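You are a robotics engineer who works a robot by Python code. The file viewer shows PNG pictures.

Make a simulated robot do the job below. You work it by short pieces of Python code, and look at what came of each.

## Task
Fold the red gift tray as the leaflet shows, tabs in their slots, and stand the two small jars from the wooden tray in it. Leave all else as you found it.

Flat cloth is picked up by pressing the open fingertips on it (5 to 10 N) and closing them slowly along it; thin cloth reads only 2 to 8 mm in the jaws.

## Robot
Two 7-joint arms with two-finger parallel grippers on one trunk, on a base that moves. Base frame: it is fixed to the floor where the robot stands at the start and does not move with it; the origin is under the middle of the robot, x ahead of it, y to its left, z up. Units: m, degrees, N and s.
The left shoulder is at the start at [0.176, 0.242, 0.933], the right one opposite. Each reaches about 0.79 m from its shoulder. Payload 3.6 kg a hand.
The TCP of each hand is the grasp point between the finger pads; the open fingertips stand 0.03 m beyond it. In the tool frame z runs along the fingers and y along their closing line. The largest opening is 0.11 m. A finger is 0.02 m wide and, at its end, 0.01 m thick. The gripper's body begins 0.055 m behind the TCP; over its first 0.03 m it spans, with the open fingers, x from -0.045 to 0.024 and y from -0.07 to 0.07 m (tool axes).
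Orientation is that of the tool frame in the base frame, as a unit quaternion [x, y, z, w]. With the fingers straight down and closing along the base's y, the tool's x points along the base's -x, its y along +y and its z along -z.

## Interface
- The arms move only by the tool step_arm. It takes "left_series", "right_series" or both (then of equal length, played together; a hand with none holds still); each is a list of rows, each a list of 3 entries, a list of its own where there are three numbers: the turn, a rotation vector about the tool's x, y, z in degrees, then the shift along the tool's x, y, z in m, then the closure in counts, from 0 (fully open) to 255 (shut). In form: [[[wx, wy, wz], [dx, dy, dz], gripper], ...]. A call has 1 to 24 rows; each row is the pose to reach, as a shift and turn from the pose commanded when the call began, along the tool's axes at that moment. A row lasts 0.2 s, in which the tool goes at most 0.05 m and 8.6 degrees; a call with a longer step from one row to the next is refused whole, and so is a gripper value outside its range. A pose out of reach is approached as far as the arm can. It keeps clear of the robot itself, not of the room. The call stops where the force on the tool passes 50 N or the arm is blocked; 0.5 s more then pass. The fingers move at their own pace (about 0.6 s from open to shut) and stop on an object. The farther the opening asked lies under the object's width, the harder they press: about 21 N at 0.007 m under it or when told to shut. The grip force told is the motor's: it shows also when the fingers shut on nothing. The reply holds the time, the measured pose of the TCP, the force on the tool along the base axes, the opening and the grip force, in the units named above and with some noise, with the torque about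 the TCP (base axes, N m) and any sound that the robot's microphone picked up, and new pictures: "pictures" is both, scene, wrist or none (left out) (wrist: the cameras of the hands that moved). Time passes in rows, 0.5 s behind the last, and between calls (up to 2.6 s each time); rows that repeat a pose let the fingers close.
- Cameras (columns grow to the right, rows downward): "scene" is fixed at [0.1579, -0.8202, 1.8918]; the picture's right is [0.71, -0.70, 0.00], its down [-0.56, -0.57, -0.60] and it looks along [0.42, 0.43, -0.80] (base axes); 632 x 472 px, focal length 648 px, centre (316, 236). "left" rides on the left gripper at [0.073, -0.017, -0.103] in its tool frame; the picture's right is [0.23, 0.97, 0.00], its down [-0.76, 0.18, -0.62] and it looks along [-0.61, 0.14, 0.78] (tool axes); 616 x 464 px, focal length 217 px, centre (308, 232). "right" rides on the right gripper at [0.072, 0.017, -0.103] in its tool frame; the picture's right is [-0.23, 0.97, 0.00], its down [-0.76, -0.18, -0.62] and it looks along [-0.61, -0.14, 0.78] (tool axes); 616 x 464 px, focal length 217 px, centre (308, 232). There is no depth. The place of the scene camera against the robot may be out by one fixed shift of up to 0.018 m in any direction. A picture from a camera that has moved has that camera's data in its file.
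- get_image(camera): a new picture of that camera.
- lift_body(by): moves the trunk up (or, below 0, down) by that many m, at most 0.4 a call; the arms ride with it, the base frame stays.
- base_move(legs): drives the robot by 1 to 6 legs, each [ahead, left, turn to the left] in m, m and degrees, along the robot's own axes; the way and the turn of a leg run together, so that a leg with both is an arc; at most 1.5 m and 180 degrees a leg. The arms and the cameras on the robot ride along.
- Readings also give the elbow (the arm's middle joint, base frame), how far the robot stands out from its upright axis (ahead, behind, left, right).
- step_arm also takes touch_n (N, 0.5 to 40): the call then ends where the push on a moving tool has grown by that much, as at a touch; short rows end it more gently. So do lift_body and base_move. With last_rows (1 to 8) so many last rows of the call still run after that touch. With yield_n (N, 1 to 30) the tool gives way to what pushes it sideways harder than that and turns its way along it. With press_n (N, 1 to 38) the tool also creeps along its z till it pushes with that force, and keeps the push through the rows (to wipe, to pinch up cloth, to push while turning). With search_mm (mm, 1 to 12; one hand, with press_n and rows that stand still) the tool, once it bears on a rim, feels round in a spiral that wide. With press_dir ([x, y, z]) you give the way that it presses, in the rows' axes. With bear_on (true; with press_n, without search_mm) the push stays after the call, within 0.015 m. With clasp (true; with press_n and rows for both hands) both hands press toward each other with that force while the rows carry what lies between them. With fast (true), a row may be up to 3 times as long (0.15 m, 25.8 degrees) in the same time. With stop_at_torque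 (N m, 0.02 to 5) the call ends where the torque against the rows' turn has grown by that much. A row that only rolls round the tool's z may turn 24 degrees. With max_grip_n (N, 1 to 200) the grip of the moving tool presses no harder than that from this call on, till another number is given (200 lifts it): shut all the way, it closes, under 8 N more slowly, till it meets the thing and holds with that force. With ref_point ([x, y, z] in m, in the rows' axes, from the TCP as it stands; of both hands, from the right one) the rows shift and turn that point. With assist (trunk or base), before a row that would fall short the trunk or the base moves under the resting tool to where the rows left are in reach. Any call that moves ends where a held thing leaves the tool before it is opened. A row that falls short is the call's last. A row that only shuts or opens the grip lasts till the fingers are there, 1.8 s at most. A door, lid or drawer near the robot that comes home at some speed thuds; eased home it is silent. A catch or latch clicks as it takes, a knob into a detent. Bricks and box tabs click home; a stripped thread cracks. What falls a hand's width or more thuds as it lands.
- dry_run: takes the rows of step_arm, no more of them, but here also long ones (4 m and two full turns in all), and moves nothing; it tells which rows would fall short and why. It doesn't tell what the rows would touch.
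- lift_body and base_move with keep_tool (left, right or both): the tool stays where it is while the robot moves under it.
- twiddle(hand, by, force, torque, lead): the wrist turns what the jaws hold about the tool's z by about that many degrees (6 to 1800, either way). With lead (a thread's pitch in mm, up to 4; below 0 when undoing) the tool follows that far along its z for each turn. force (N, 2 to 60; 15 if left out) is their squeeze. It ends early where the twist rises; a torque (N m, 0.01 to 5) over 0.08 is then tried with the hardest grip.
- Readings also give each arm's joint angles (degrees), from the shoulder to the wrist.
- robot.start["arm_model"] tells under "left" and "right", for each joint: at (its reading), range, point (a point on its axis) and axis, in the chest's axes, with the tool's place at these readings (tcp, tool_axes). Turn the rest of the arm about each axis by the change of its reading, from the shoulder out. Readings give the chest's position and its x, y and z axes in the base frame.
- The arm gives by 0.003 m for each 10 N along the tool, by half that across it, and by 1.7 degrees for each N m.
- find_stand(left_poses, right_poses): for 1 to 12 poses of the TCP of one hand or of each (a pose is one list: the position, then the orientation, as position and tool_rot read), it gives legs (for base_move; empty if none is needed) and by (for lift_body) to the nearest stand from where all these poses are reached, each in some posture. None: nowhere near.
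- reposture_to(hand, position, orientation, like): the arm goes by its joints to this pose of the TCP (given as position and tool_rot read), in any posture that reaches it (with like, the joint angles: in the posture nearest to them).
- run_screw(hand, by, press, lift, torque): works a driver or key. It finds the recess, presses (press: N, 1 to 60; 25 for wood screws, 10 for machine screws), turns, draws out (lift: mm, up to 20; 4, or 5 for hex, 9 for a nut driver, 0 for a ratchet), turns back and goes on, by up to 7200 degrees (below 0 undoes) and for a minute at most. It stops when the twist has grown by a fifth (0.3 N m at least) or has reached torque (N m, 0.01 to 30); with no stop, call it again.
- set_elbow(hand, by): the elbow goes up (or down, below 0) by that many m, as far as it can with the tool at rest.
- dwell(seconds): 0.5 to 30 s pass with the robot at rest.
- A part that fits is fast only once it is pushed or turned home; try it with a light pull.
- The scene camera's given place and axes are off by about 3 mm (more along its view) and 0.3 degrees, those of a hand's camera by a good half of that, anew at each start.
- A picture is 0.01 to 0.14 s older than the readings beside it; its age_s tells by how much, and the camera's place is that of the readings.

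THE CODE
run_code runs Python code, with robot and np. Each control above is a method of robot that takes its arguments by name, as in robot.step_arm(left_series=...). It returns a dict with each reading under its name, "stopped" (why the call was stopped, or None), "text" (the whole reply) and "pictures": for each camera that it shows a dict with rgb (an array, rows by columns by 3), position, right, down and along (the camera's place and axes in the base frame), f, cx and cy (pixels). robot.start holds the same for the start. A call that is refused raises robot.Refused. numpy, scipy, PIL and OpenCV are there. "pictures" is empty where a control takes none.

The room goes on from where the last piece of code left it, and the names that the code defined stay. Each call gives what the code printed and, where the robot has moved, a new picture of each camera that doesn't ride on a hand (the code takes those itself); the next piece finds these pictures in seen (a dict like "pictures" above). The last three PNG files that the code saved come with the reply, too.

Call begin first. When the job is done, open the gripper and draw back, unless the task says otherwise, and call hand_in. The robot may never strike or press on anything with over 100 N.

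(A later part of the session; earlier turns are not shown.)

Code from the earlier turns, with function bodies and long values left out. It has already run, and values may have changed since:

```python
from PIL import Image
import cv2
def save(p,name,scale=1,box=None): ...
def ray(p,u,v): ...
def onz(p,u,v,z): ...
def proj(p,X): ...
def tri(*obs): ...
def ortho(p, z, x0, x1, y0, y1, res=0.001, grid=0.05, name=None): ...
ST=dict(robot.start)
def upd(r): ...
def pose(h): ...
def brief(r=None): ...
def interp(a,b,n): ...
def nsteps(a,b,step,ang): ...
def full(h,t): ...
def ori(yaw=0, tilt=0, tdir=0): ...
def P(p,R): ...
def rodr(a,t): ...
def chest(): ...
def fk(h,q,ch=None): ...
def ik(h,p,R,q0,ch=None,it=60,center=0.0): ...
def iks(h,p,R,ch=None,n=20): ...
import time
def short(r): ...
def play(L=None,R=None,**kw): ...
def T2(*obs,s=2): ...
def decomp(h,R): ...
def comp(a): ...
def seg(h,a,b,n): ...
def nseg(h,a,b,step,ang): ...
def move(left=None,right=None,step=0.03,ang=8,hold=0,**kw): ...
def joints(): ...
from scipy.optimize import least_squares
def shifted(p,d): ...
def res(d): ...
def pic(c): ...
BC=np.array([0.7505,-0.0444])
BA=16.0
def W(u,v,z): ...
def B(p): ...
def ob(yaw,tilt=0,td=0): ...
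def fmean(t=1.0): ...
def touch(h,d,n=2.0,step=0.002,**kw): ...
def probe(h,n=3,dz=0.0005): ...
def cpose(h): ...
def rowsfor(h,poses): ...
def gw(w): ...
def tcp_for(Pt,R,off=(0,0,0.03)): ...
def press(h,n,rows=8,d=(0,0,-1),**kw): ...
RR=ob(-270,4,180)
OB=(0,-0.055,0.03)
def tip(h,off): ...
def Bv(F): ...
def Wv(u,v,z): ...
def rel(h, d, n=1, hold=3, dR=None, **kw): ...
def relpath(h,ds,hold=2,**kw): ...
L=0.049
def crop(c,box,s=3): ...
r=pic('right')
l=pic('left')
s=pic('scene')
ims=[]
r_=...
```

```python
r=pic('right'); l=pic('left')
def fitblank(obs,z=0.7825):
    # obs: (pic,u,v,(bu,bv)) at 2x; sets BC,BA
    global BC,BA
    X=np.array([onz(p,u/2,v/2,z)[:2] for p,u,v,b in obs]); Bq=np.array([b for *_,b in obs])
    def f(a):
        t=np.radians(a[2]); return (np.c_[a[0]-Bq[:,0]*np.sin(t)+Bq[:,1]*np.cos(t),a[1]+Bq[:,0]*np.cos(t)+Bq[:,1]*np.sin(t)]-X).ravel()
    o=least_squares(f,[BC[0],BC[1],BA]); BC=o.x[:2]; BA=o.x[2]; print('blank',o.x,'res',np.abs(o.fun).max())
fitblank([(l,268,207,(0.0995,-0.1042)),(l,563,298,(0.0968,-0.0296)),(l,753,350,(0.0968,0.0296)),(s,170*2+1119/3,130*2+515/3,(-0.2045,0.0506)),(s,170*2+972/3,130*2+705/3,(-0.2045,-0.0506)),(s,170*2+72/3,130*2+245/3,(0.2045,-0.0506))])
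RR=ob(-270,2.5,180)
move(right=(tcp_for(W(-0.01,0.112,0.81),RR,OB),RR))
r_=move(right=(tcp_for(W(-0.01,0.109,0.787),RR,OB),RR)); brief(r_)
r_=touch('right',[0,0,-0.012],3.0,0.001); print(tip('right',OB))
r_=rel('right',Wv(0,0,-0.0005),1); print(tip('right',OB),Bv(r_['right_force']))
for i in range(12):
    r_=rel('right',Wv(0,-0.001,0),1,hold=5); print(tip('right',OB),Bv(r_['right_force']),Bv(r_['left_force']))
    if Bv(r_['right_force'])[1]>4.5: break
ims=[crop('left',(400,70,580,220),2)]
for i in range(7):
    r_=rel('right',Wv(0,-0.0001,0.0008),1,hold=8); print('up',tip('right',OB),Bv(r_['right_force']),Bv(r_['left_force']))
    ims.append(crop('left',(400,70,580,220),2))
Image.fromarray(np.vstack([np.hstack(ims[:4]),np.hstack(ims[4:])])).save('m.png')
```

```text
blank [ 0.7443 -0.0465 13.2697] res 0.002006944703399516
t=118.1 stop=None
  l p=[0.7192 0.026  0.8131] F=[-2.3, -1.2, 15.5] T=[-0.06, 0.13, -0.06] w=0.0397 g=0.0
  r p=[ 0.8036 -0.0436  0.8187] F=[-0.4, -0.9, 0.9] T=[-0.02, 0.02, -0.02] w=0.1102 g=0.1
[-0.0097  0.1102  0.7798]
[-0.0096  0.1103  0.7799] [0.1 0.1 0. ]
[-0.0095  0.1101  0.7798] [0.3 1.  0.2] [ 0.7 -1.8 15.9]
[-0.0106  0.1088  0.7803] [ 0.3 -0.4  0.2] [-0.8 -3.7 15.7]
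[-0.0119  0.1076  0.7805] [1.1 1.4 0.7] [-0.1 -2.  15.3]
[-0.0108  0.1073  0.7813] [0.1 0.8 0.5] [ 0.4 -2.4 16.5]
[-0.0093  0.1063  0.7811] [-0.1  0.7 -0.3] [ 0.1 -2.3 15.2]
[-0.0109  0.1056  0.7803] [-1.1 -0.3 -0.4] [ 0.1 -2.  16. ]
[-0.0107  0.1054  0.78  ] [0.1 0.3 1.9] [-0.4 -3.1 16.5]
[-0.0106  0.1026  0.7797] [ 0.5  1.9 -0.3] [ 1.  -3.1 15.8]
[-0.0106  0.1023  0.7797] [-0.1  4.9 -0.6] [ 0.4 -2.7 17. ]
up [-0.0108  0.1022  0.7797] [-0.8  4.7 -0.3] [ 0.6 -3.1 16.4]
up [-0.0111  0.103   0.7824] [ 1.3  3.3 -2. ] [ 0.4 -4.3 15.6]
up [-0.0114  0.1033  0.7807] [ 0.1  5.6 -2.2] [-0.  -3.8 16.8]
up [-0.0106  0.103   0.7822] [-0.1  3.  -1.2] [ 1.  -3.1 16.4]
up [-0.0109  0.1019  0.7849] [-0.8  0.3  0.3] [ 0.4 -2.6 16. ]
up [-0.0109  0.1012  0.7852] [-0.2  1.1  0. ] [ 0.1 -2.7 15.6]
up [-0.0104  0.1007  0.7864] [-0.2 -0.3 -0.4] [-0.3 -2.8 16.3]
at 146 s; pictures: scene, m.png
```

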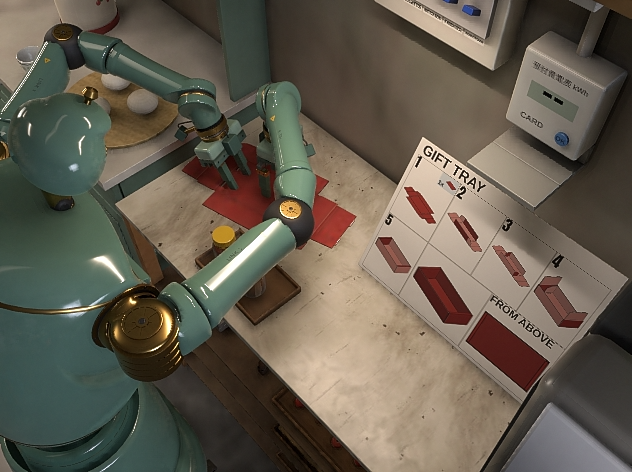

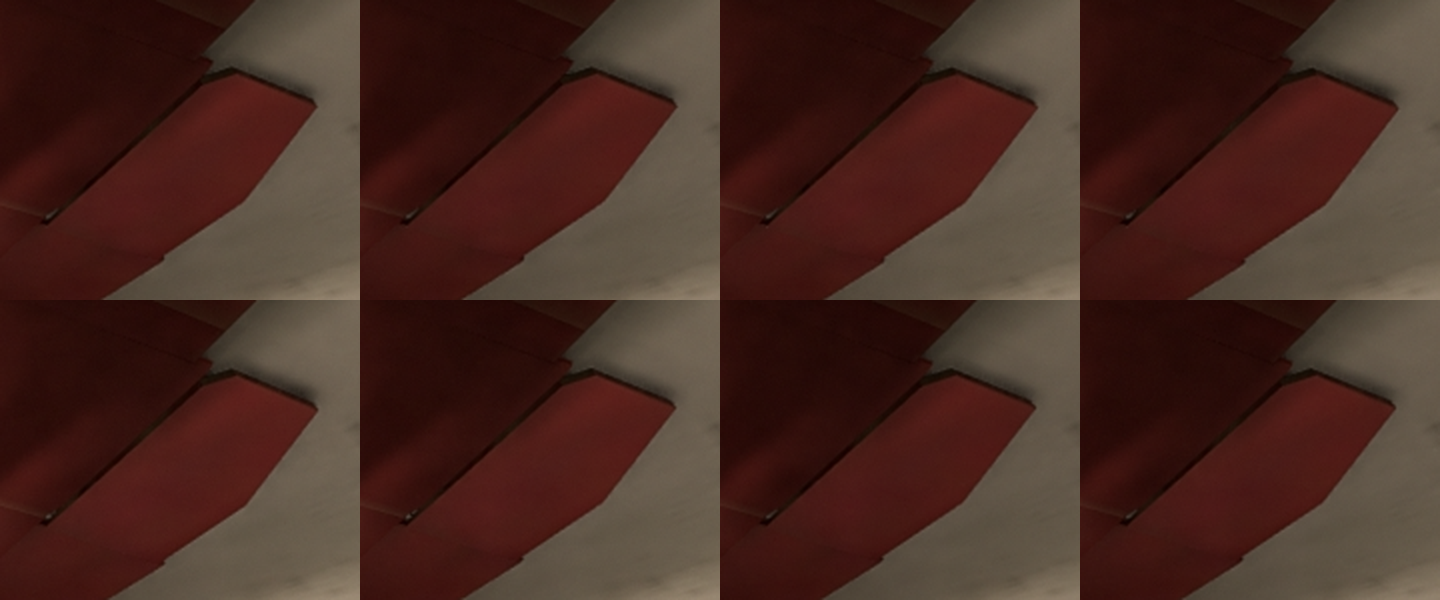

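```python
move(right=(tcp_for(W(-0.015,0.112,0.80),RR,OB),RR))
rel('left',[0,0,0.015],3,hold=0)
RL=ob(270,24,-90)
move(left=(tcp_for(W(0.065,0,0.795),RL),RL,gw(0.075)),hold=3)
r_=touch('left',[0,0,-0.014],3.0,0.001)
r_=press('left',35,14,bear_on=True); brief(r_)
r_=move(right=(tcp_for(W(-0.01,0.108,0.787),RR,OB),RR))
r_=touch('right',[0,0,-0.012],3.0,0.001); print(tip('right',OB))
r_=rel('right',Wv(0,0,-0.001),1); print(tip('right',OB),Bv(r_['right_force']))
for i in range(12):
    r_=rel('right',Wv(0,-0.0015,0),1,hold=4); print(tip('right',OB),Bv(r_['right_force']),Bv(r_['left_force']))
    if Bv(r_['right_force'])[1]>11: break
ims=[crop('left',(400,70,580,220),2)]
for i in range(7):
    r_=rel('right',Wv(0,-0.0003,0.0015),1,hold=4); print('up',tip('right',OB),Bv(r_['right_force']),Bv(r_['left_force']))
    ims.append(crop('left',(400,70,580,220),2))
Image.fromarray(np.vstack([np.hstack(ims[:4]),np.hstack(ims[4:])])).save('m.png')
```

```text
t=154.3 stop=None
  l p=[0.7261 0.029  0.813 ] F=[1.4, 0.2, 34.5] T=[-0.24, 0.36, 0.01] w=0.0749 g=0.0
  r p=[ 0.8055 -0.0478  0.8328] F=[-0.3, -0.3, -0.8] T=[0.02, 0.0, -0.02] w=0.1102 g=0.1
[-0.0083  0.1118  0.7801]
[-0.0083  0.1114  0.7801] [-1.   0.3  4. ]
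[-0.0087  0.1088  0.7794] [0.5 2.  2.9] [ 0.1  1.3 33.1]
[-0.0099  0.1071  0.7812] [-1.   2.1  3.3] [-0.7  0.2 33.9]
[-0.009   0.1065  0.78  ] [0.3 3.  2.9] [ 0.   0.7 33.8]
[-0.0084  0.1043  0.7793] [-1.2  3.2  2.9] [ 0.2  0.3 33.3]
[-0.0085  0.1041  0.7791] [0.7 6.3 2.4] [-0.3  0.1 33.9]
[-0.0092  0.1034  0.7799] [0.  7.8 1.8] [-0.3 -1.  34.3]
[-0.0107  0.103   0.7798] [ 0.5 11.8  1.3] [-0.5 -1.1 35.6]
up [-0.0111  0.1026  0.7801] [-0.6 11.2 -0.9] [ 0.5 -2.5 34.6]
up [-0.0109  0.1019  0.7829] [-1.1 11.5 -0.9] [-0.7 -3.  34.3]
up [-0.0108  0.1014  0.7829] [-0.6 10.9 -0.9] [ 1.7 -3.5 36. ]
up [-0.011   0.101   0.7834] [-1.6 10.5 -0.9] [ 2.5 -3.7 35.5]
up [-0.0117  0.1002  0.786 ] [-0.8  9.9 -2.1] [ 1.3 -3.9 35.2]
up [-0.0123  0.1008  0.7872] [-1.3  9.6 -2.2] [ 1.7 -3.5 35.1]
up [-0.0129  0.1002  0.7885] [-1.7 10.  -2.3] [ 1.3 -2.8 35.6]
at 174 s; pictures: scene, m.png
```

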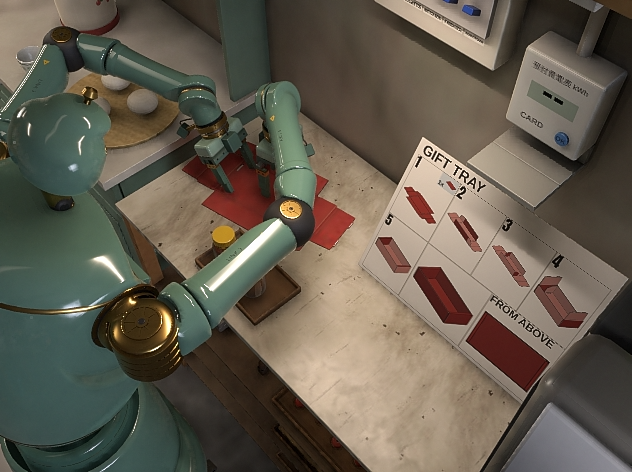

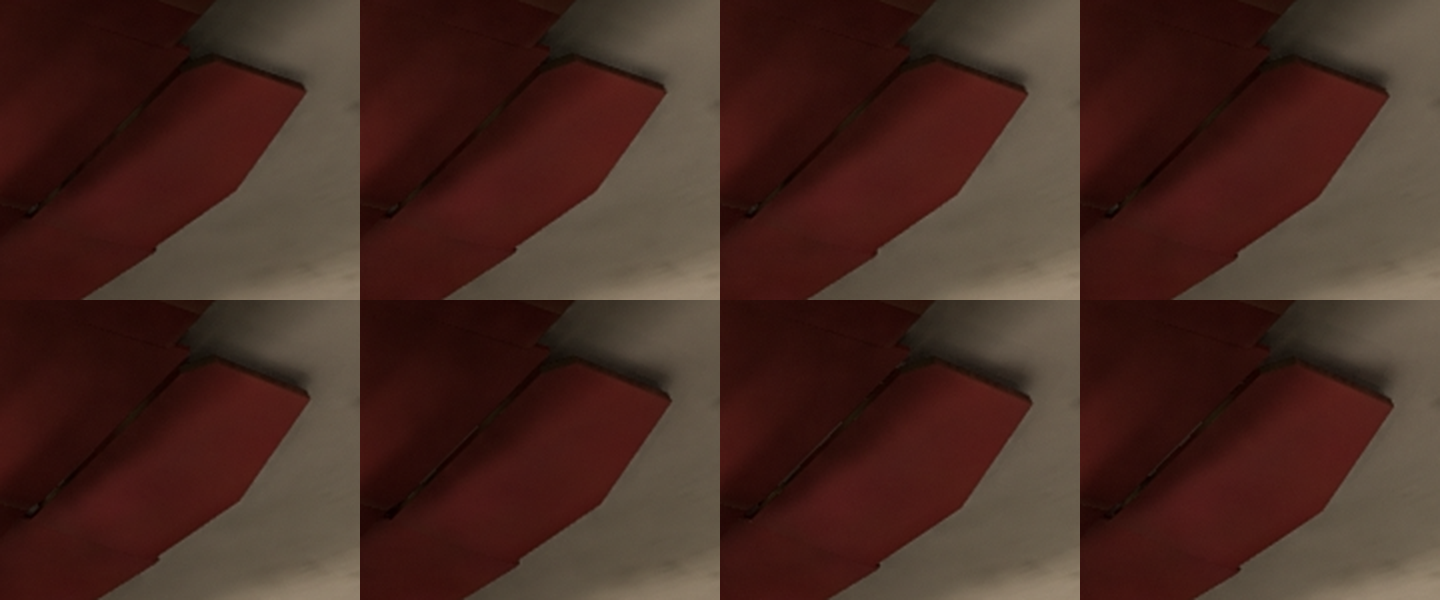

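```python
phi=10.0; ims=[]
for nxt in (14,18,23,28,34,40,47,54,62):
    a0,a1=np.radians([phi,nxt]); F=Bv(ST['right_force']); Fr=F[1]*np.cos(a0)+F[2]*np.sin(a0)
    want=10 if nxt<30 else 5
    corr=np.clip((Fr-want)*0.0003,-0.001,0.001) if nxt<42 else max(0,(Fr-want)*0.0003)
    d=Wv(0,L*(np.cos(a1)-np.cos(a0))+corr,L*(np.sin(a1)-np.sin(a0))*(1 if nxt<30 else 0.85))
    r_=rel('right',d,2,hold=3); phi=nxt
    print(nxt,tip('right',OB),Bv(r_['right_force']),Bv(r_['left_force']))
    ims.append(crop('left',(380,70,600,280),2))
Image.fromarray(np.vstack([np.hstack(ims[:3]),np.hstack(ims[3:6]),np.hstack(ims[6:])])).save('m.png')
save(pic('right'),'r.png',1.5)
```

```text
14 [-0.0122  0.0987  0.791 ] [-0.7 11.7 -2. ] [ 2.4 -3.5 35.8]
18 [-0.0113  0.0986  0.7941] [-1.7  9.8 -1.7] [ 1.  -3.4 34.6]
23 [-0.0113  0.0977  0.7995] [-1.7 10.5 -1.6] [ 1.8 -4.8 34.4]
28 [-0.0115  0.0943  0.8025] [-1.4  8.8 -1.1] [ 1.  -4.5 35.1]
34 [-0.0109  0.0924  0.8079] [-2.   7.9 -0.7] [ 1.9 -4.1 34.7]
40 [-0.0115  0.089   0.8125] [-1.   8.4 -0.5] [ 1.2 -3.1 34.6]
47 [-0.0108  0.0857  0.8159] [-1.6  7.   0.9] [ 2.1 -2.7 34.8]
54 [-0.0117  0.0811  0.8198] [-1.5  6.7  1.6] [ 1.9 -2.6 34.8]
62 [-0.0106  0.0749  0.8226] [0.2 6.5 1.4] [ 0.5 -2.5 33.7]
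at 184 s; pictures: scene, m.png, r.png
```

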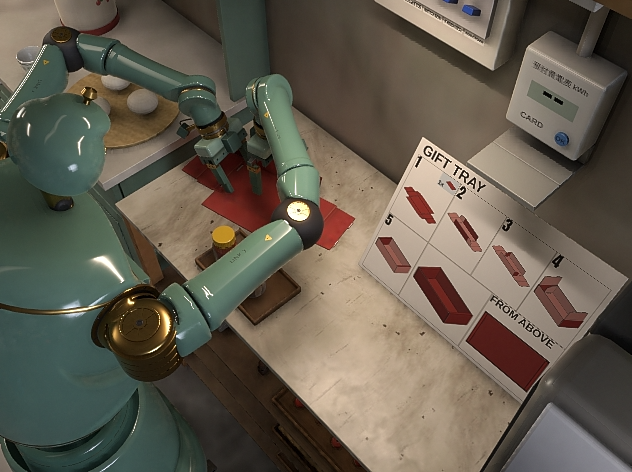

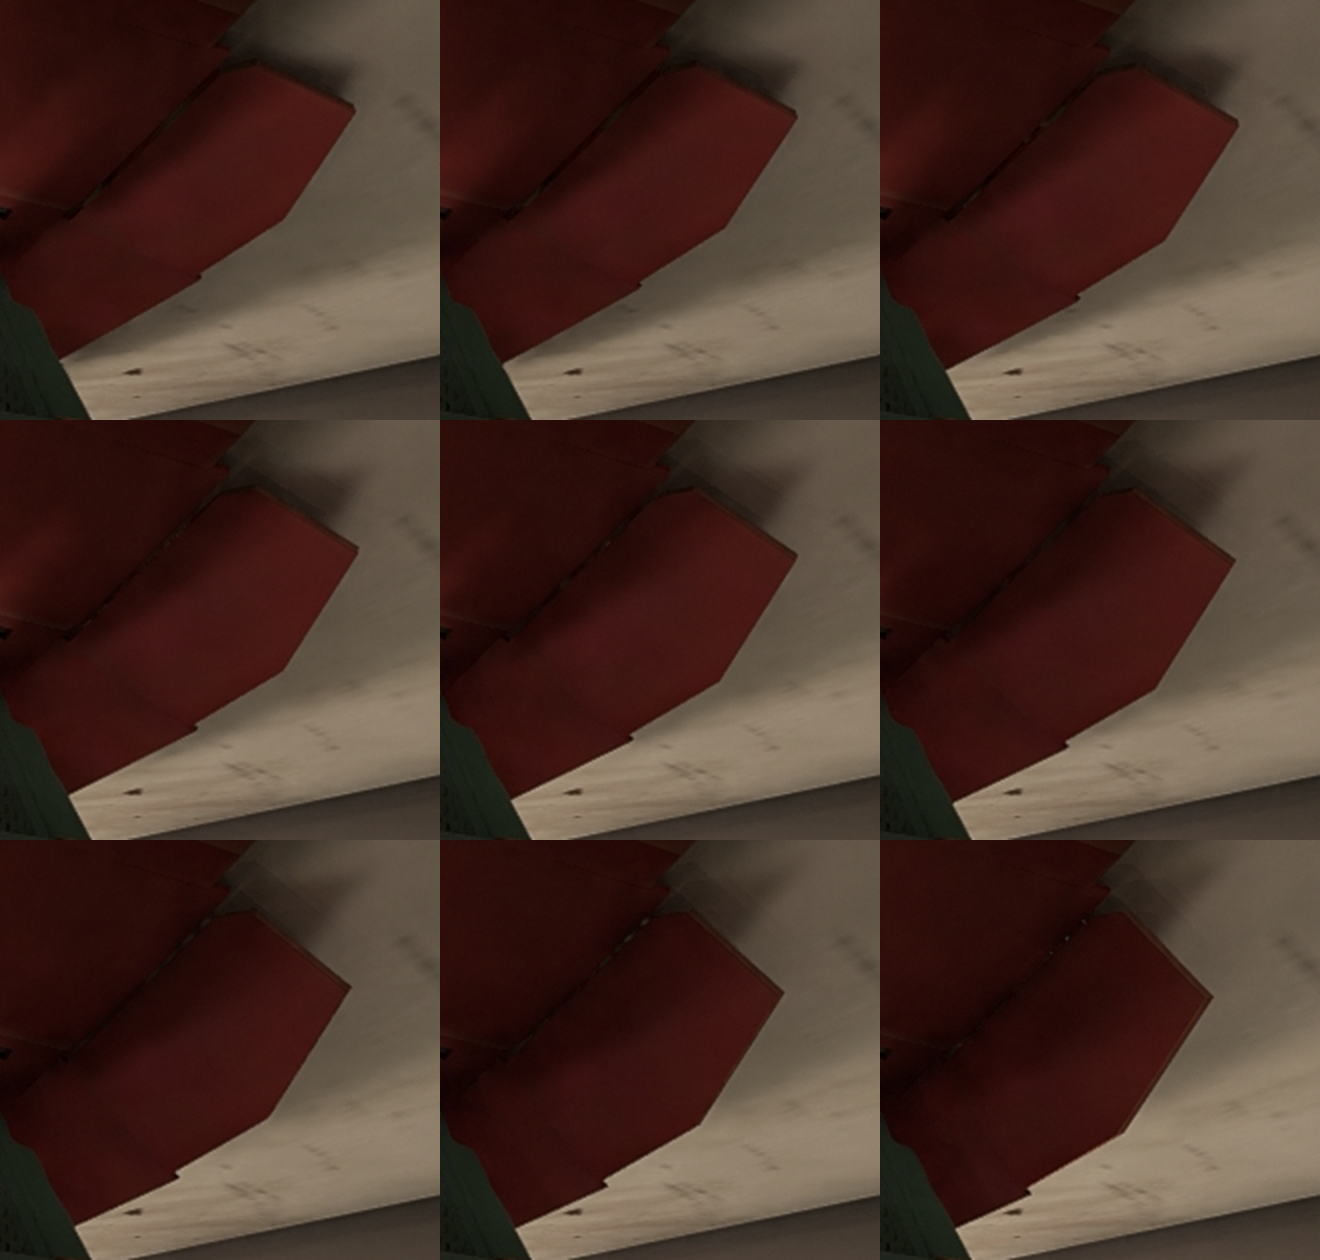

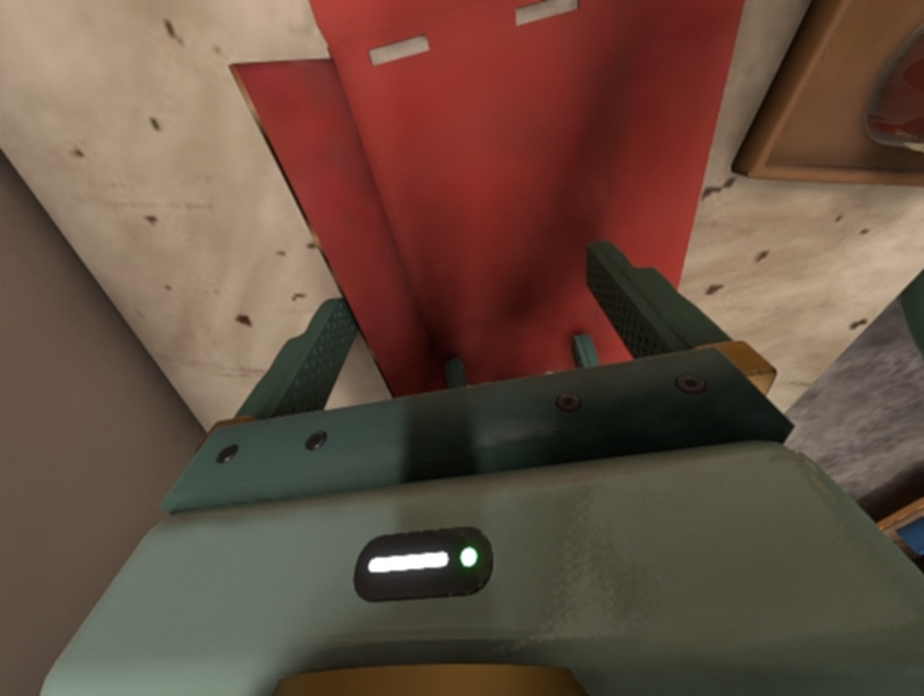

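```python
ZM=0.7815; VH=0.055; UH=0.103; UE=0.1005; US1=0.152; US2=0.1595; UI=0.2045
ANG=dict(wF=0,wN=0,eF=0,eN=0,dL=0,dR=0,sL=0,sR=0,iL=0,iR=0)
def rot_about(X,p,ax,deg): return (X-p)@rodr(np.array(ax,float),np.radians(deg)).T+p
def place(name,uv,A=None,dz=0.0015):
    # flat coords for the far wall / far ear / left end; the near wall and right end are the same turned by 180
    A=A or ANG; X=np.c_[np.array(uv,float).reshape(-1,2),np.full(len(np.array(uv).reshape(-1,2)),dz)]
    k,s=name
    if k=='e': X=rot_about(X,np.array([UE,0,0]),(0,-1,0),A['e'+s])
    if k in'we': X=rot_about(X,np.array([0,VH,0]),(1,0,0),A['w'+s])
    if k=='i': X=rot_about(X,np.array([US2,0,0]),(0,-1,0),A['i'+s])
    if k in'is': X=rot_about(X,np.array([US1,0,0]),(0,-1,0),A['s'+s])
    if k in'isd': X=rot_about(X,np.array([UH,0,0]),(0,-1,0),A['d'+s])
    if s in'NR': X=X*[-1,-1,1]
    return np.array([W(u,v,ZM+z) for u,v,z in X])
OUT={'w':[(-0.0995,VH),(-0.0995,0.1042),(0.0995,0.1042),(0.0995,VH)],
'e':[(UE,0.0595),(UE,0.102),(0.132,0.102),(0.1515,0.086),(0.1515,0.064),(0.147,0.0595)],
'd':[(UH,-0.0575),(US1,-0.0575),(US1,0.0575),(UH,0.0575)],
's':[(US1,-0.0506),(US2,-0.0506),(US2,0.0506),(US1,0.0506)],
'i':[(US2,-0.0506),(UI,-0.0506),(UI,-0.04),(UI+.003,-0.039),(UI+.003,-0.02),(UI,-0.019),(UI,0.019),(UI+.003,0.02),(UI+.003,0.039),(UI,0.04),(UI,0.0506),(US2,0.0506)]}
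def wires(A=None):
    out=[place(n,OUT[n[0]],A) for n in('wF','wN','eF','eN','dL','dR','sL','sR','iL','iR')]
    for su in(1,-1):
        for sv in(1,-1): out.append(np.array([W(su*u,sv*v,0.783) for u,v in((0.0945,0.018),(0.099,0.018),(0.099,0.041),(0.0945,0.041))]))
    return out
def over(p,name,s=2,box=None,A=None,gamma=0.75,wire=True):
    rgb=(255*(p['rgb']/255.)**gamma).astype(np.uint8)
    im=np.array(Image.fromarray(rgb).resize((rgb.shape[1]*s,rgb.shape[0]*s),Image.LANCZOS))
    if wire:
      for w in wires(A):
        if ((w-p['position'])@p['along']).min()>0.01:
            cv2.polylines(im,[np.round(proj(p,w)*s*16).astype(np.int32)],True,(0,255,255),1,cv2.LINE_AA,4)
    if box: im=im[box[1]*s:box[3]*s,box[0]*s:box[2]*s]
    if name: Image.fromarray(im).save(name)
    return im
r_=rel('right',Wv(0,0.03,-0.005),8); print(tip('right',OB),Bv(r_['right_force']))
ANG['wF']=40
r=pic('right'); l=pic('left'); s=pic('scene')
over(r,'r.png',2,(0,0,616,300)); over(l,'l.png',2,(0,0,616,300));
```

```text
[-0.0087  0.102   0.8164] [0.6 0.  0.1]
at 186 s; pictures: scene, r.png, l.png
```

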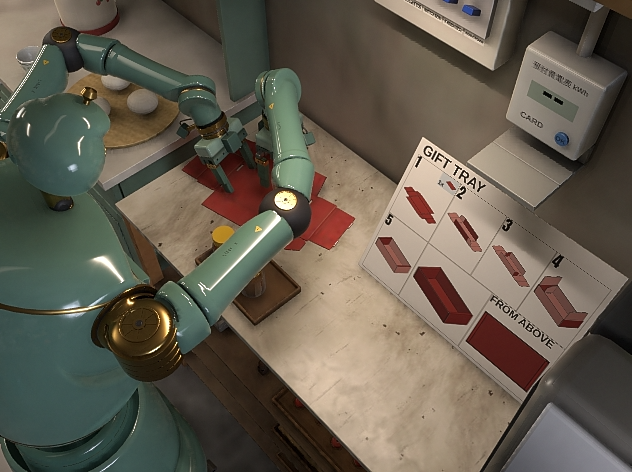

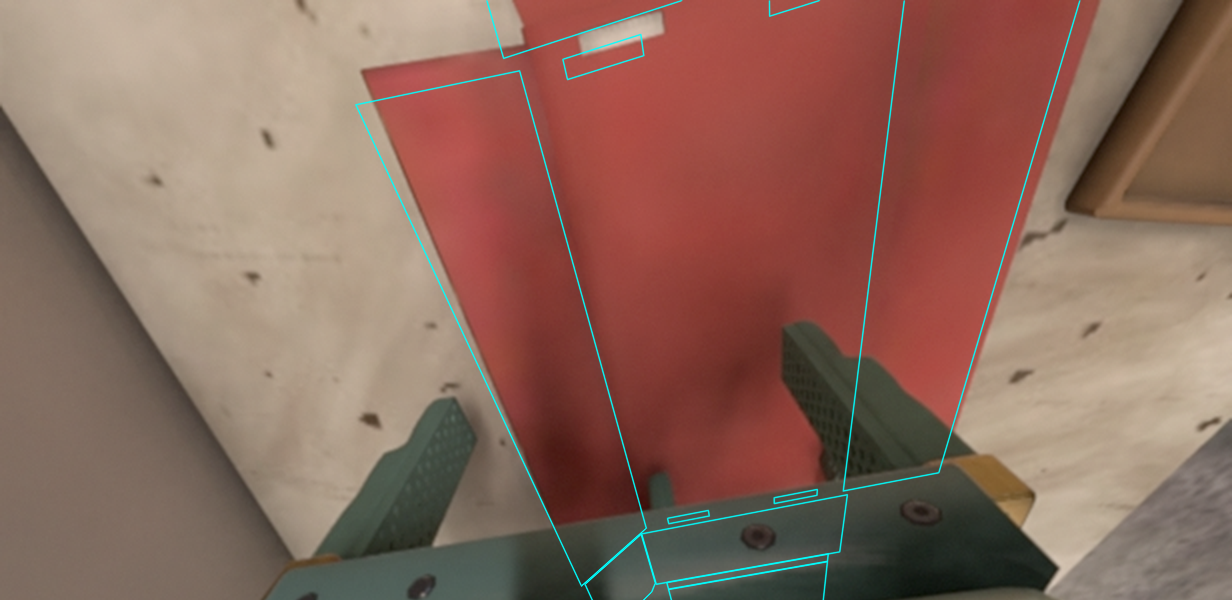

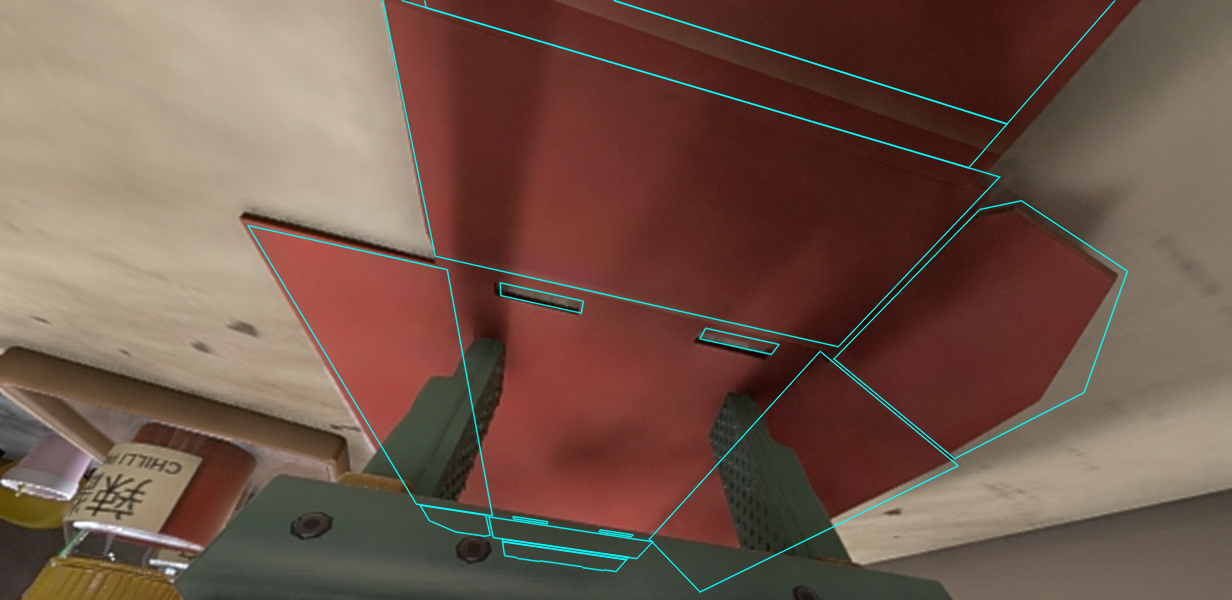

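```python
OUT['e']=[(UE,0.0595),(UE,0.102),(0.124,0.102),(0.1515,0.086),(0.1515,0.064),(0.147,0.0595)]
def masks(p):
    im=cv2.GaussianBlur(p['rgb'].astype(np.float32),(0,0),0.5); R_,G_,B_=im[...,0],im[...,1],im[...,2]
    red=np.clip(((R_-G_)/(R_+G_+8)-0.14)/(0.36-0.14),0,1)
    unk=((G_>R_*1.0)|((R_<60)&(red<0.3)))
    unk=cv2.morphologyEx(unk.astype(np.uint8),cv2.MORPH_OPEN,np.ones((3,3),np.uint8))
    unk=cv2.dilate(unk,np.ones((5,5),np.uint8))>0
    return red,~unk
def render(p,A,S=3):
    H,Wd=p['rgb'].shape[:2]; m=np.zeros((H*S,Wd*S),np.uint8)
    polys=[]
    for n in('wF','wN','eF','eN','dL','dR','sL','sR','iL','iR'):
        a,b=place(n,OUT[n[0]],A),place(n,OUT[n[0]],A,-0.0015); polys+= [a,b]+[np.array([a[i-1],a[i],b[i],b[i-1]]) for i in range(len(a))]
    polys+=[np.array([W(u,v,z) for u,v in((-UH,-.0565),(UH,-.0565),(UH,.0565),(-UH,.0565))]) for z in(0.783,0.780)]
    for w in polys:
        if ((w-p['position'])@p['along']).min()>0.01:
            cv2.fillPoly(m,[np.round((proj(p,w)*S-0.5)*16).astype(np.int32)],255,cv2.LINE_8,4)
    for w in wires(A)[-4:]:
        pass
    return cv2.resize(m,(Wd,H),interpolation=cv2.INTER_AREA).astype(np.float32)/255
def autofit(ps_,free=(),posefree=True,band=14,sig=(3,1.2)):
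    global BC,BA
    M=[]
    for p in ps_:
        red,ok=masks(p); m=render(p,ANG)>0.5; k=np.ones((2*band+1,)*2,np.uint8)
        bd=(cv2.dilate(m.astype(np.uint8),k)>0)&~(cv2.erode(m.astype(np.uint8),k)>0)
        M.append((red,(ok&bd).astype(np.float32)))
    x=np.array(([BC[0]*1000,BC[1]*1000,BA] if posefree else [])+[ANG[k] for k in free],float); n0=3 if posefree else 0
    st=np.array([0.7,0.7,0.3][:n0]+[1.5]*len(free))
    def f(x,sg):
        global BC,BA
        if posefree: BC=x[:2]/1000; BA=x[2]
        for k,v in zip(free,x[n0:]): ANG[k]=v
        return np.concatenate([cv2.GaussianBlur((render(p,ANG)-red)*w,(0,0),sg)[w>0] for p,(red,w) in zip(ps_,M)])
    for sg in sig:
        for it in range(4):
            e=f(x,sg); J=np.array([(f(x+st*d,sg)-f(x-st*d,sg))/2 for d in np.eye(len(x))]).T
            dx=-np.linalg.solve(J.T@J+0.02*np.eye(len(x)),J.T@e); x=x+np.clip(dx,-6,6)*st
            if np.abs(dx).max()<0.15: break
    e=f(x,sg)
    print('BC',BC,'BA %.2f'%BA,{k:round(float(ANG[k]),1) for k in free},'rms %.3f'%e.std())
t=time.time()
autofit([s],('wF',)); autofit([l],('wF',)); autofit([r],('wF',)); autofit([s,l],('wF',)); print(time.time()-t)
over(s,'s.png',5,(170,130,370,270)); over(l,'l.png',2,(0,0,616,300));
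```

```text
BC [ 0.7419 -0.0454] BA 11.82 {'wF': 31.1} rms 0.053
BC [ 0.7421 -0.0487] BA 11.77 {'wF': 31.7} rms 0.124
BC [ 0.7413 -0.0498] BA 11.53 {'wF': 38.1} rms 0.027
BC [ 0.742  -0.0486] BA 11.71 {'wF': 31.6} rms 0.120
5.408150911331177
at 186 s; pictures: s.png, l.png
```

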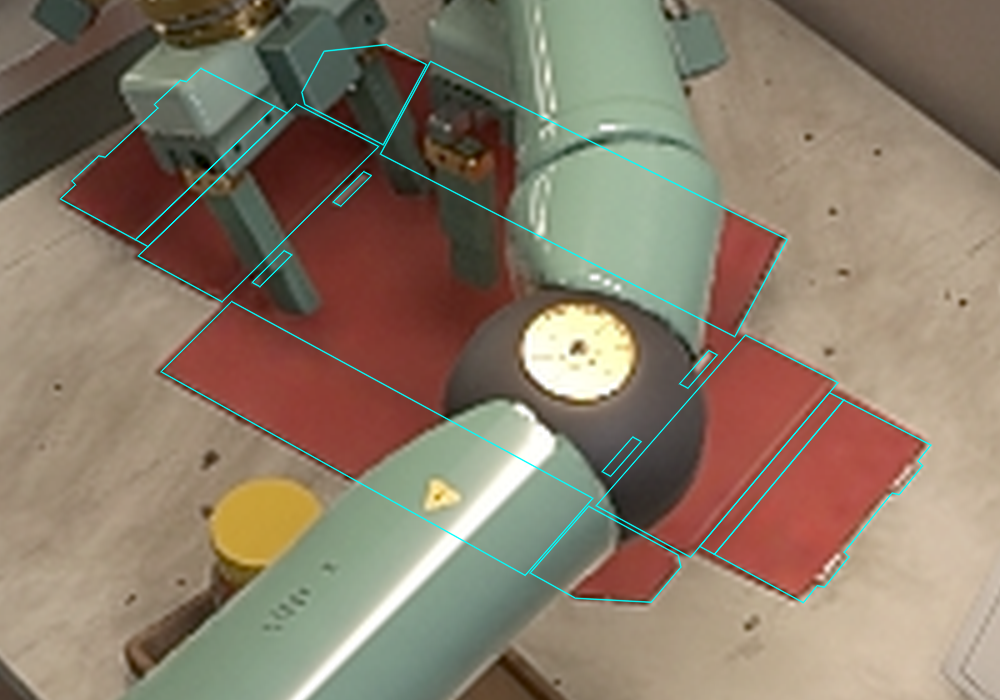

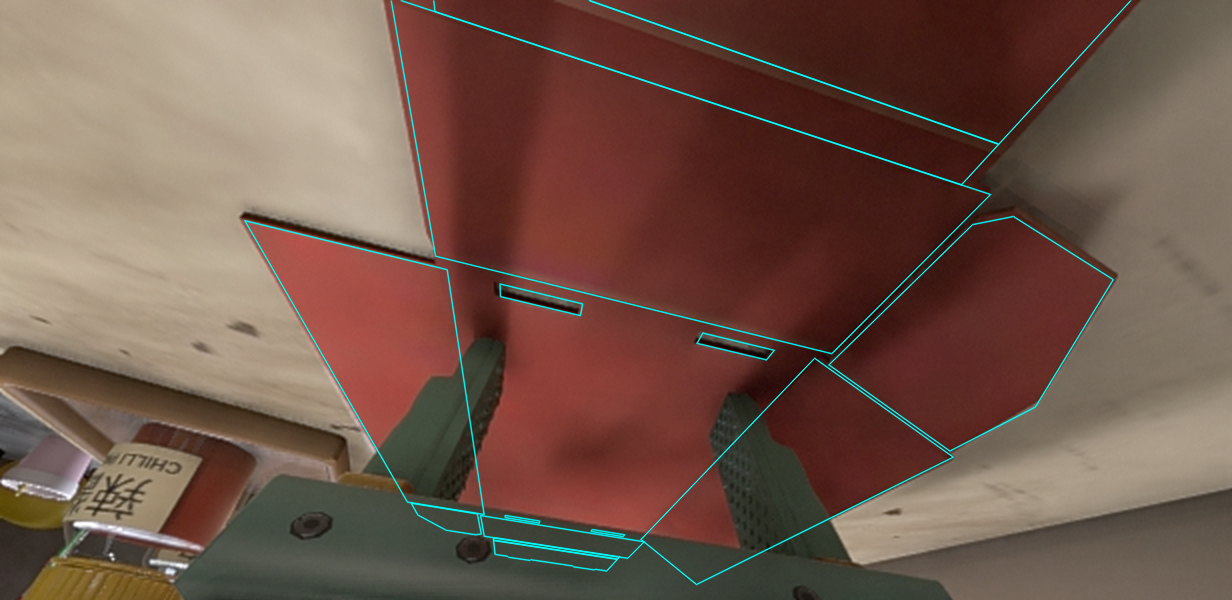

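```python
def hold(h,P_,R,w,n=30):
    if ST[h+'_force'][2]>5:
        rel(h,[0,0,0.02],4,hold=0)
    move(**{h:(tcp_for(P_+[0,0,0.013],R),R,gw(w))},hold=3)
    r_=touch(h,[0,0,-0.015],3.0,0.001)
    r_=press(h,n,12,bear_on=True); brief(r_)
RL=ob(270,24,-90)
hold('left',W(0.065,-0.016,0.783),RL,0.046,32)
def wallpt(phi,ov=0.005):
    a=np.radians(phi)
    if phi<88: return VH+L*np.cos(a)+0.0015*np.sin(a), ZM+L*np.sin(a)-0.0015*np.cos(a)-ov
    return VH+(L-ov)*np.cos(a)+0.0015*np.sin(a), ZM+(L-ov)*np.sin(a)-0.0015*np.cos(a)
RR=ob(-270,2.5,180); U0=-0.012
move(right=(tcp_for(W(U0,0.104,0.801),RR,OB),RR),step=0.01)
for phis in ([34,38,42,46,50],[54,58,62,66,70],[75,80,85,90],[95,100,105],[109,113]):
    S=[(tcp_for(W(U0,*wallpt(f)),RR,OB),RR,0) for f in phis]
    r_=play(R=S+[S[-1]]*2); print(phis[-1],tip('right',OB),Bv(r_['right_force']),Bv(r_['left_force']),r_['stopped'])
r=pic('right'); l=pic('left'); ANG['wF']=110; autofit([l],('wF',))
over(r,'r.png',2,(0,0,616,300)); over(l,'l.png',2,(0,0,616,300));
```

```text
t=194.6 stop=None
  l p=[0.7096 0.0262 0.814 ] F=[0.4, 0.5, 30.6] T=[-0.19, 0.26, 0.04] w=0.0459 g=0.0
  r p=[ 0.7945 -0.0448  0.8486] F=[1.0, -0.8, 0.3] T=[0.02, 0.0, -0.03] w=0.1102 g=0.0
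50 [-0.0118  0.087   0.811 ] [-0.8  3.1 -1.3] [ 0.6  1.1 32.2] None
70 [-0.0122  0.0751  0.823 ] [-0.7  3.8 -1.2] [-0.1 -0.2 32.3] None
90 [-0.0128  0.057   0.8264] [-0.2  4.4  1.5] [ 0.9 -0.1 30.9] None
105 [-0.0121  0.0459  0.8249] [-0.7  3.8  1.6] [ 0.3 -0.5 31. ] None
113 [-0.0113  0.0397  0.8235] [0.5 4.9 0.9] [ 0.6  0.5 31.7] None
BC [ 0.7409 -0.048 ] BA 11.43 {'wF': 114.3} rms 0.150
at 202 s; pictures: scene, r.png, l.png
```

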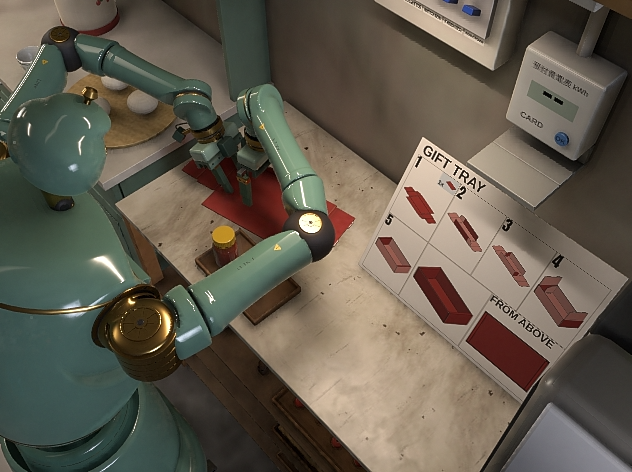

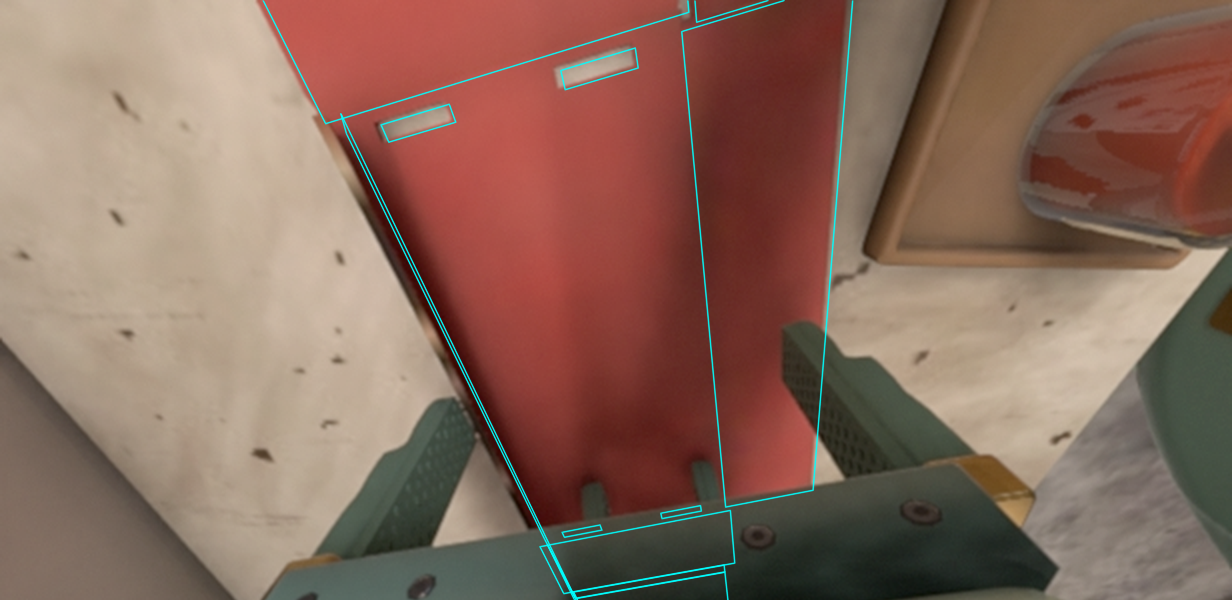

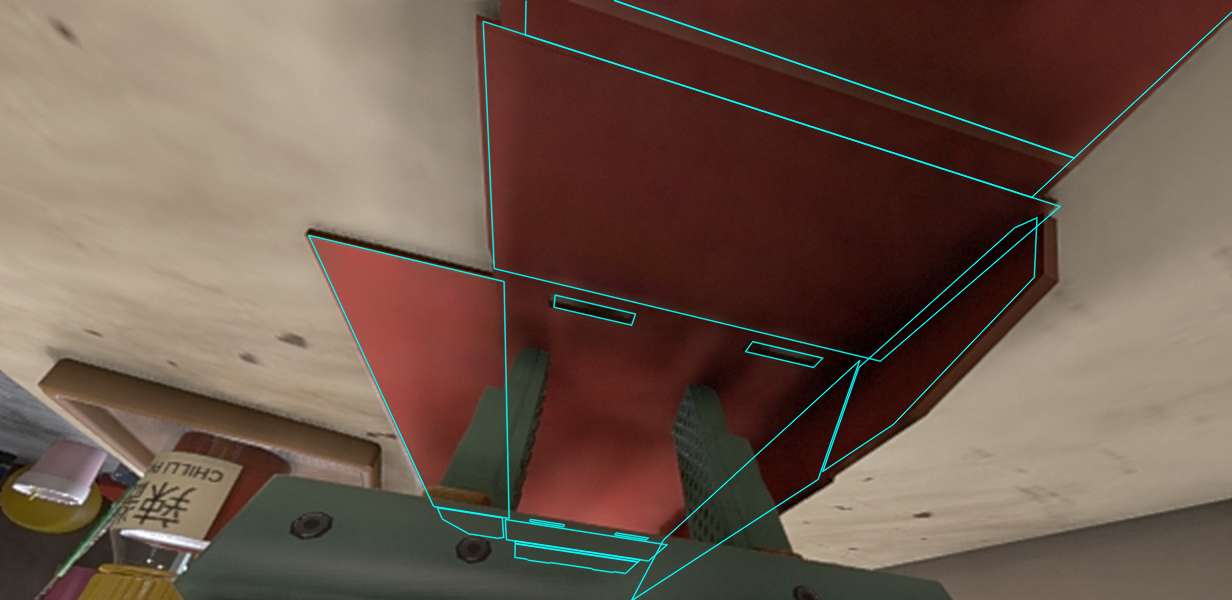

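```python
r_=move(right=(tcp_for(W(U0,0.075,0.823),RR,OB),RR),step=0.005)
r=pic('right'); l=pic('left'); ANG['wF']=85; autofit([l],('wF',));over(l,'l.png',2,(0,0,616,300)); autofit([r],('wF',))
over(r,'r.png',2,(0,0,616,300)); 
```

```text
BC [ 0.741  -0.0473] BA 11.63 {'wF': 77.9} rms 0.157
BC [ 0.7435 -0.0487] BA 11.31 {'wF': 75.2} rms 0.048
at 203 s; pictures: scene, l.png, r.png
```

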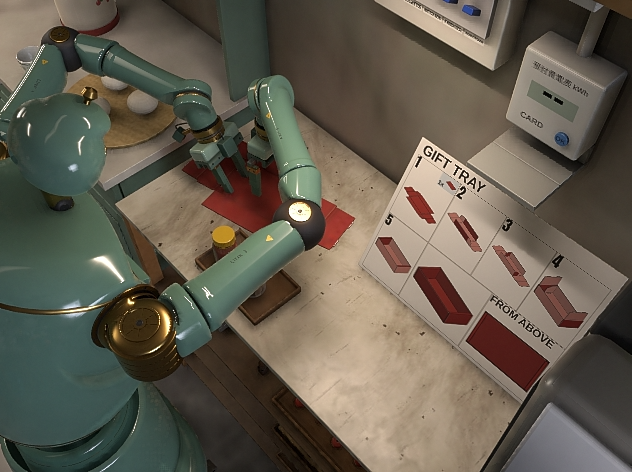

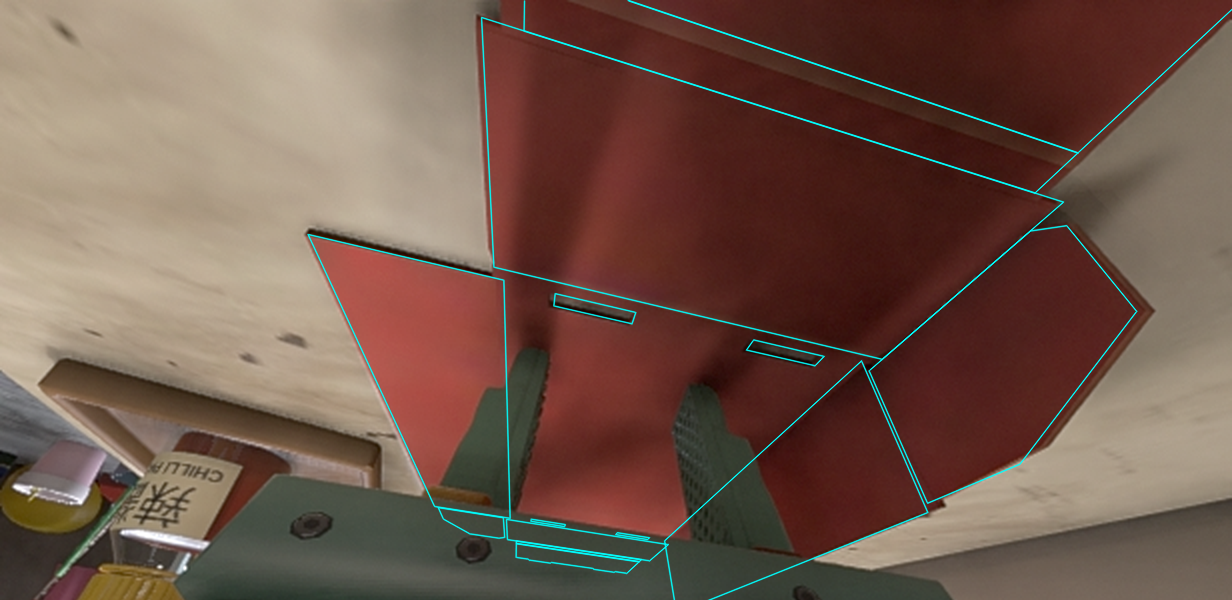

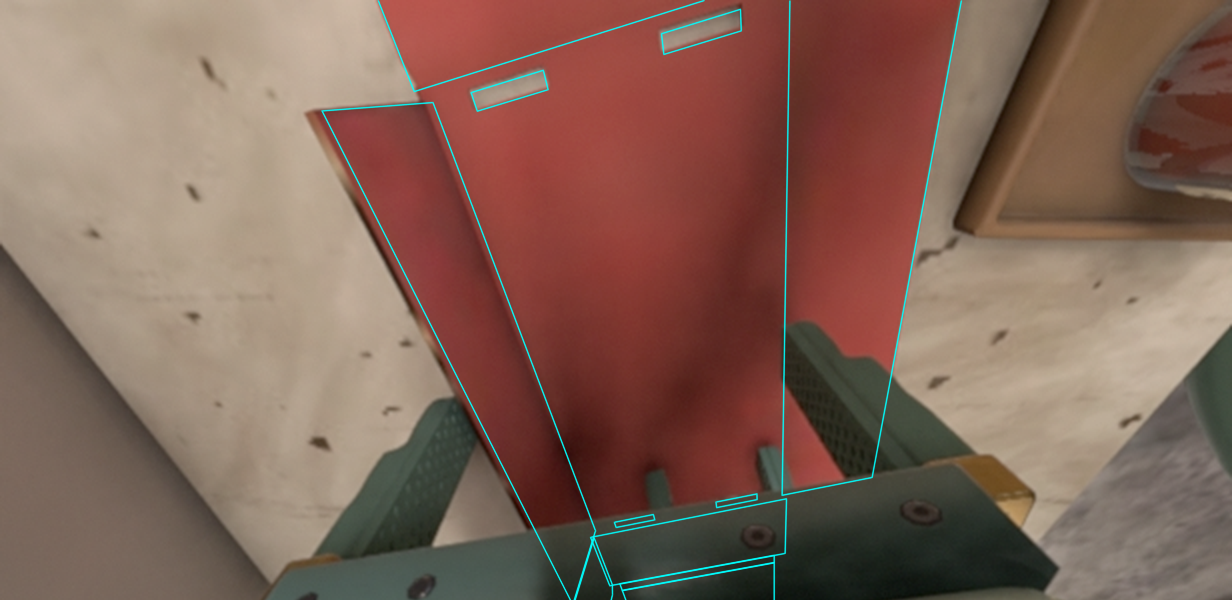

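```python
move(right=(tcp_for(W(U0,0.085,0.823),RR,OB),RR),step=0.005)
l=pic('left'); autofit([l],('wF',))
RL=ob(270,24,-90)
hold('left',W(0.065,-0.023,0.783),RL,0.03,32)
U0=-0.008
RR=ob(-270,2.5,180)
move(right=(tcp_for(W(U0,0.075,0.823),RR,OB),RR),step=0.005)
for phis in ([80,85,90,95,100,105,110,114],[118,121,124,127]):
    S=[(tcp_for(W(U0,*wallpt(f,0.006)),RR,OB),RR,0) for f in phis]
    r_=play(R=S+[S[-1]]*4); print(phis[-1],tip('right',OB),Bv(r_['right_force']),Bv(r_['left_force']),r_['stopped'])
l=pic('left'); ANG['wF']=125; autofit([l],('wF',)); a=over(l,None,2,(0,0,616,300))
r_=move(right=(tcp_for(W(U0,0.052,0.823),RR,OB),RR),step=0.004)
r_=move(right=(tcp_for(W(U0,0.078,0.826),RR,OB),RR),step=0.005)
r=pic('right'); l=pic('left'); ANG['wF']=88; autofit([l],('wF',));b=over(l,None,2,(0,0,616,300)); autofit([r],('wF',))
Image.fromarray(np.vstack([a,b])).save('l.png')
over(r,'r.png',2,(0,0,616,300)); 
```

```text
BC [ 0.741  -0.0475] BA 11.65 {'wF': 77.3} rms 0.150
t=212.0 stop=None
  l p=[0.7014 0.0243 0.8137] F=[-2.2, 2.1, 29.9] T=[-0.09, 0.27, 0.0] w=0.0299 g=0.1
  r p=[ 0.7781 -0.0541  0.8547] F=[0.0, 0.1, 1.0] T=[-0.02, 0.01, -0.02] w=0.1102 g=0.0
114 [-0.0084  0.041   0.8223] [-0.   4.2  0.2] [ 3.1 -1.5 31.2] None
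127 [-0.0072  0.0305  0.8182] [-0.5  5.   2.6] [ 3.  -1.4 29.9] None
BC [ 0.7407 -0.0485] BA 11.25 {'wF': 126.7} rms 0.178
BC [ 0.7415 -0.0477] BA 11.77 {'wF': 90.1} rms 0.174
BC [ 0.7428 -0.0478] BA 11.21 {'wF': 90.9} rms 0.070
at 220 s; pictures: scene, l.png, r.png
```

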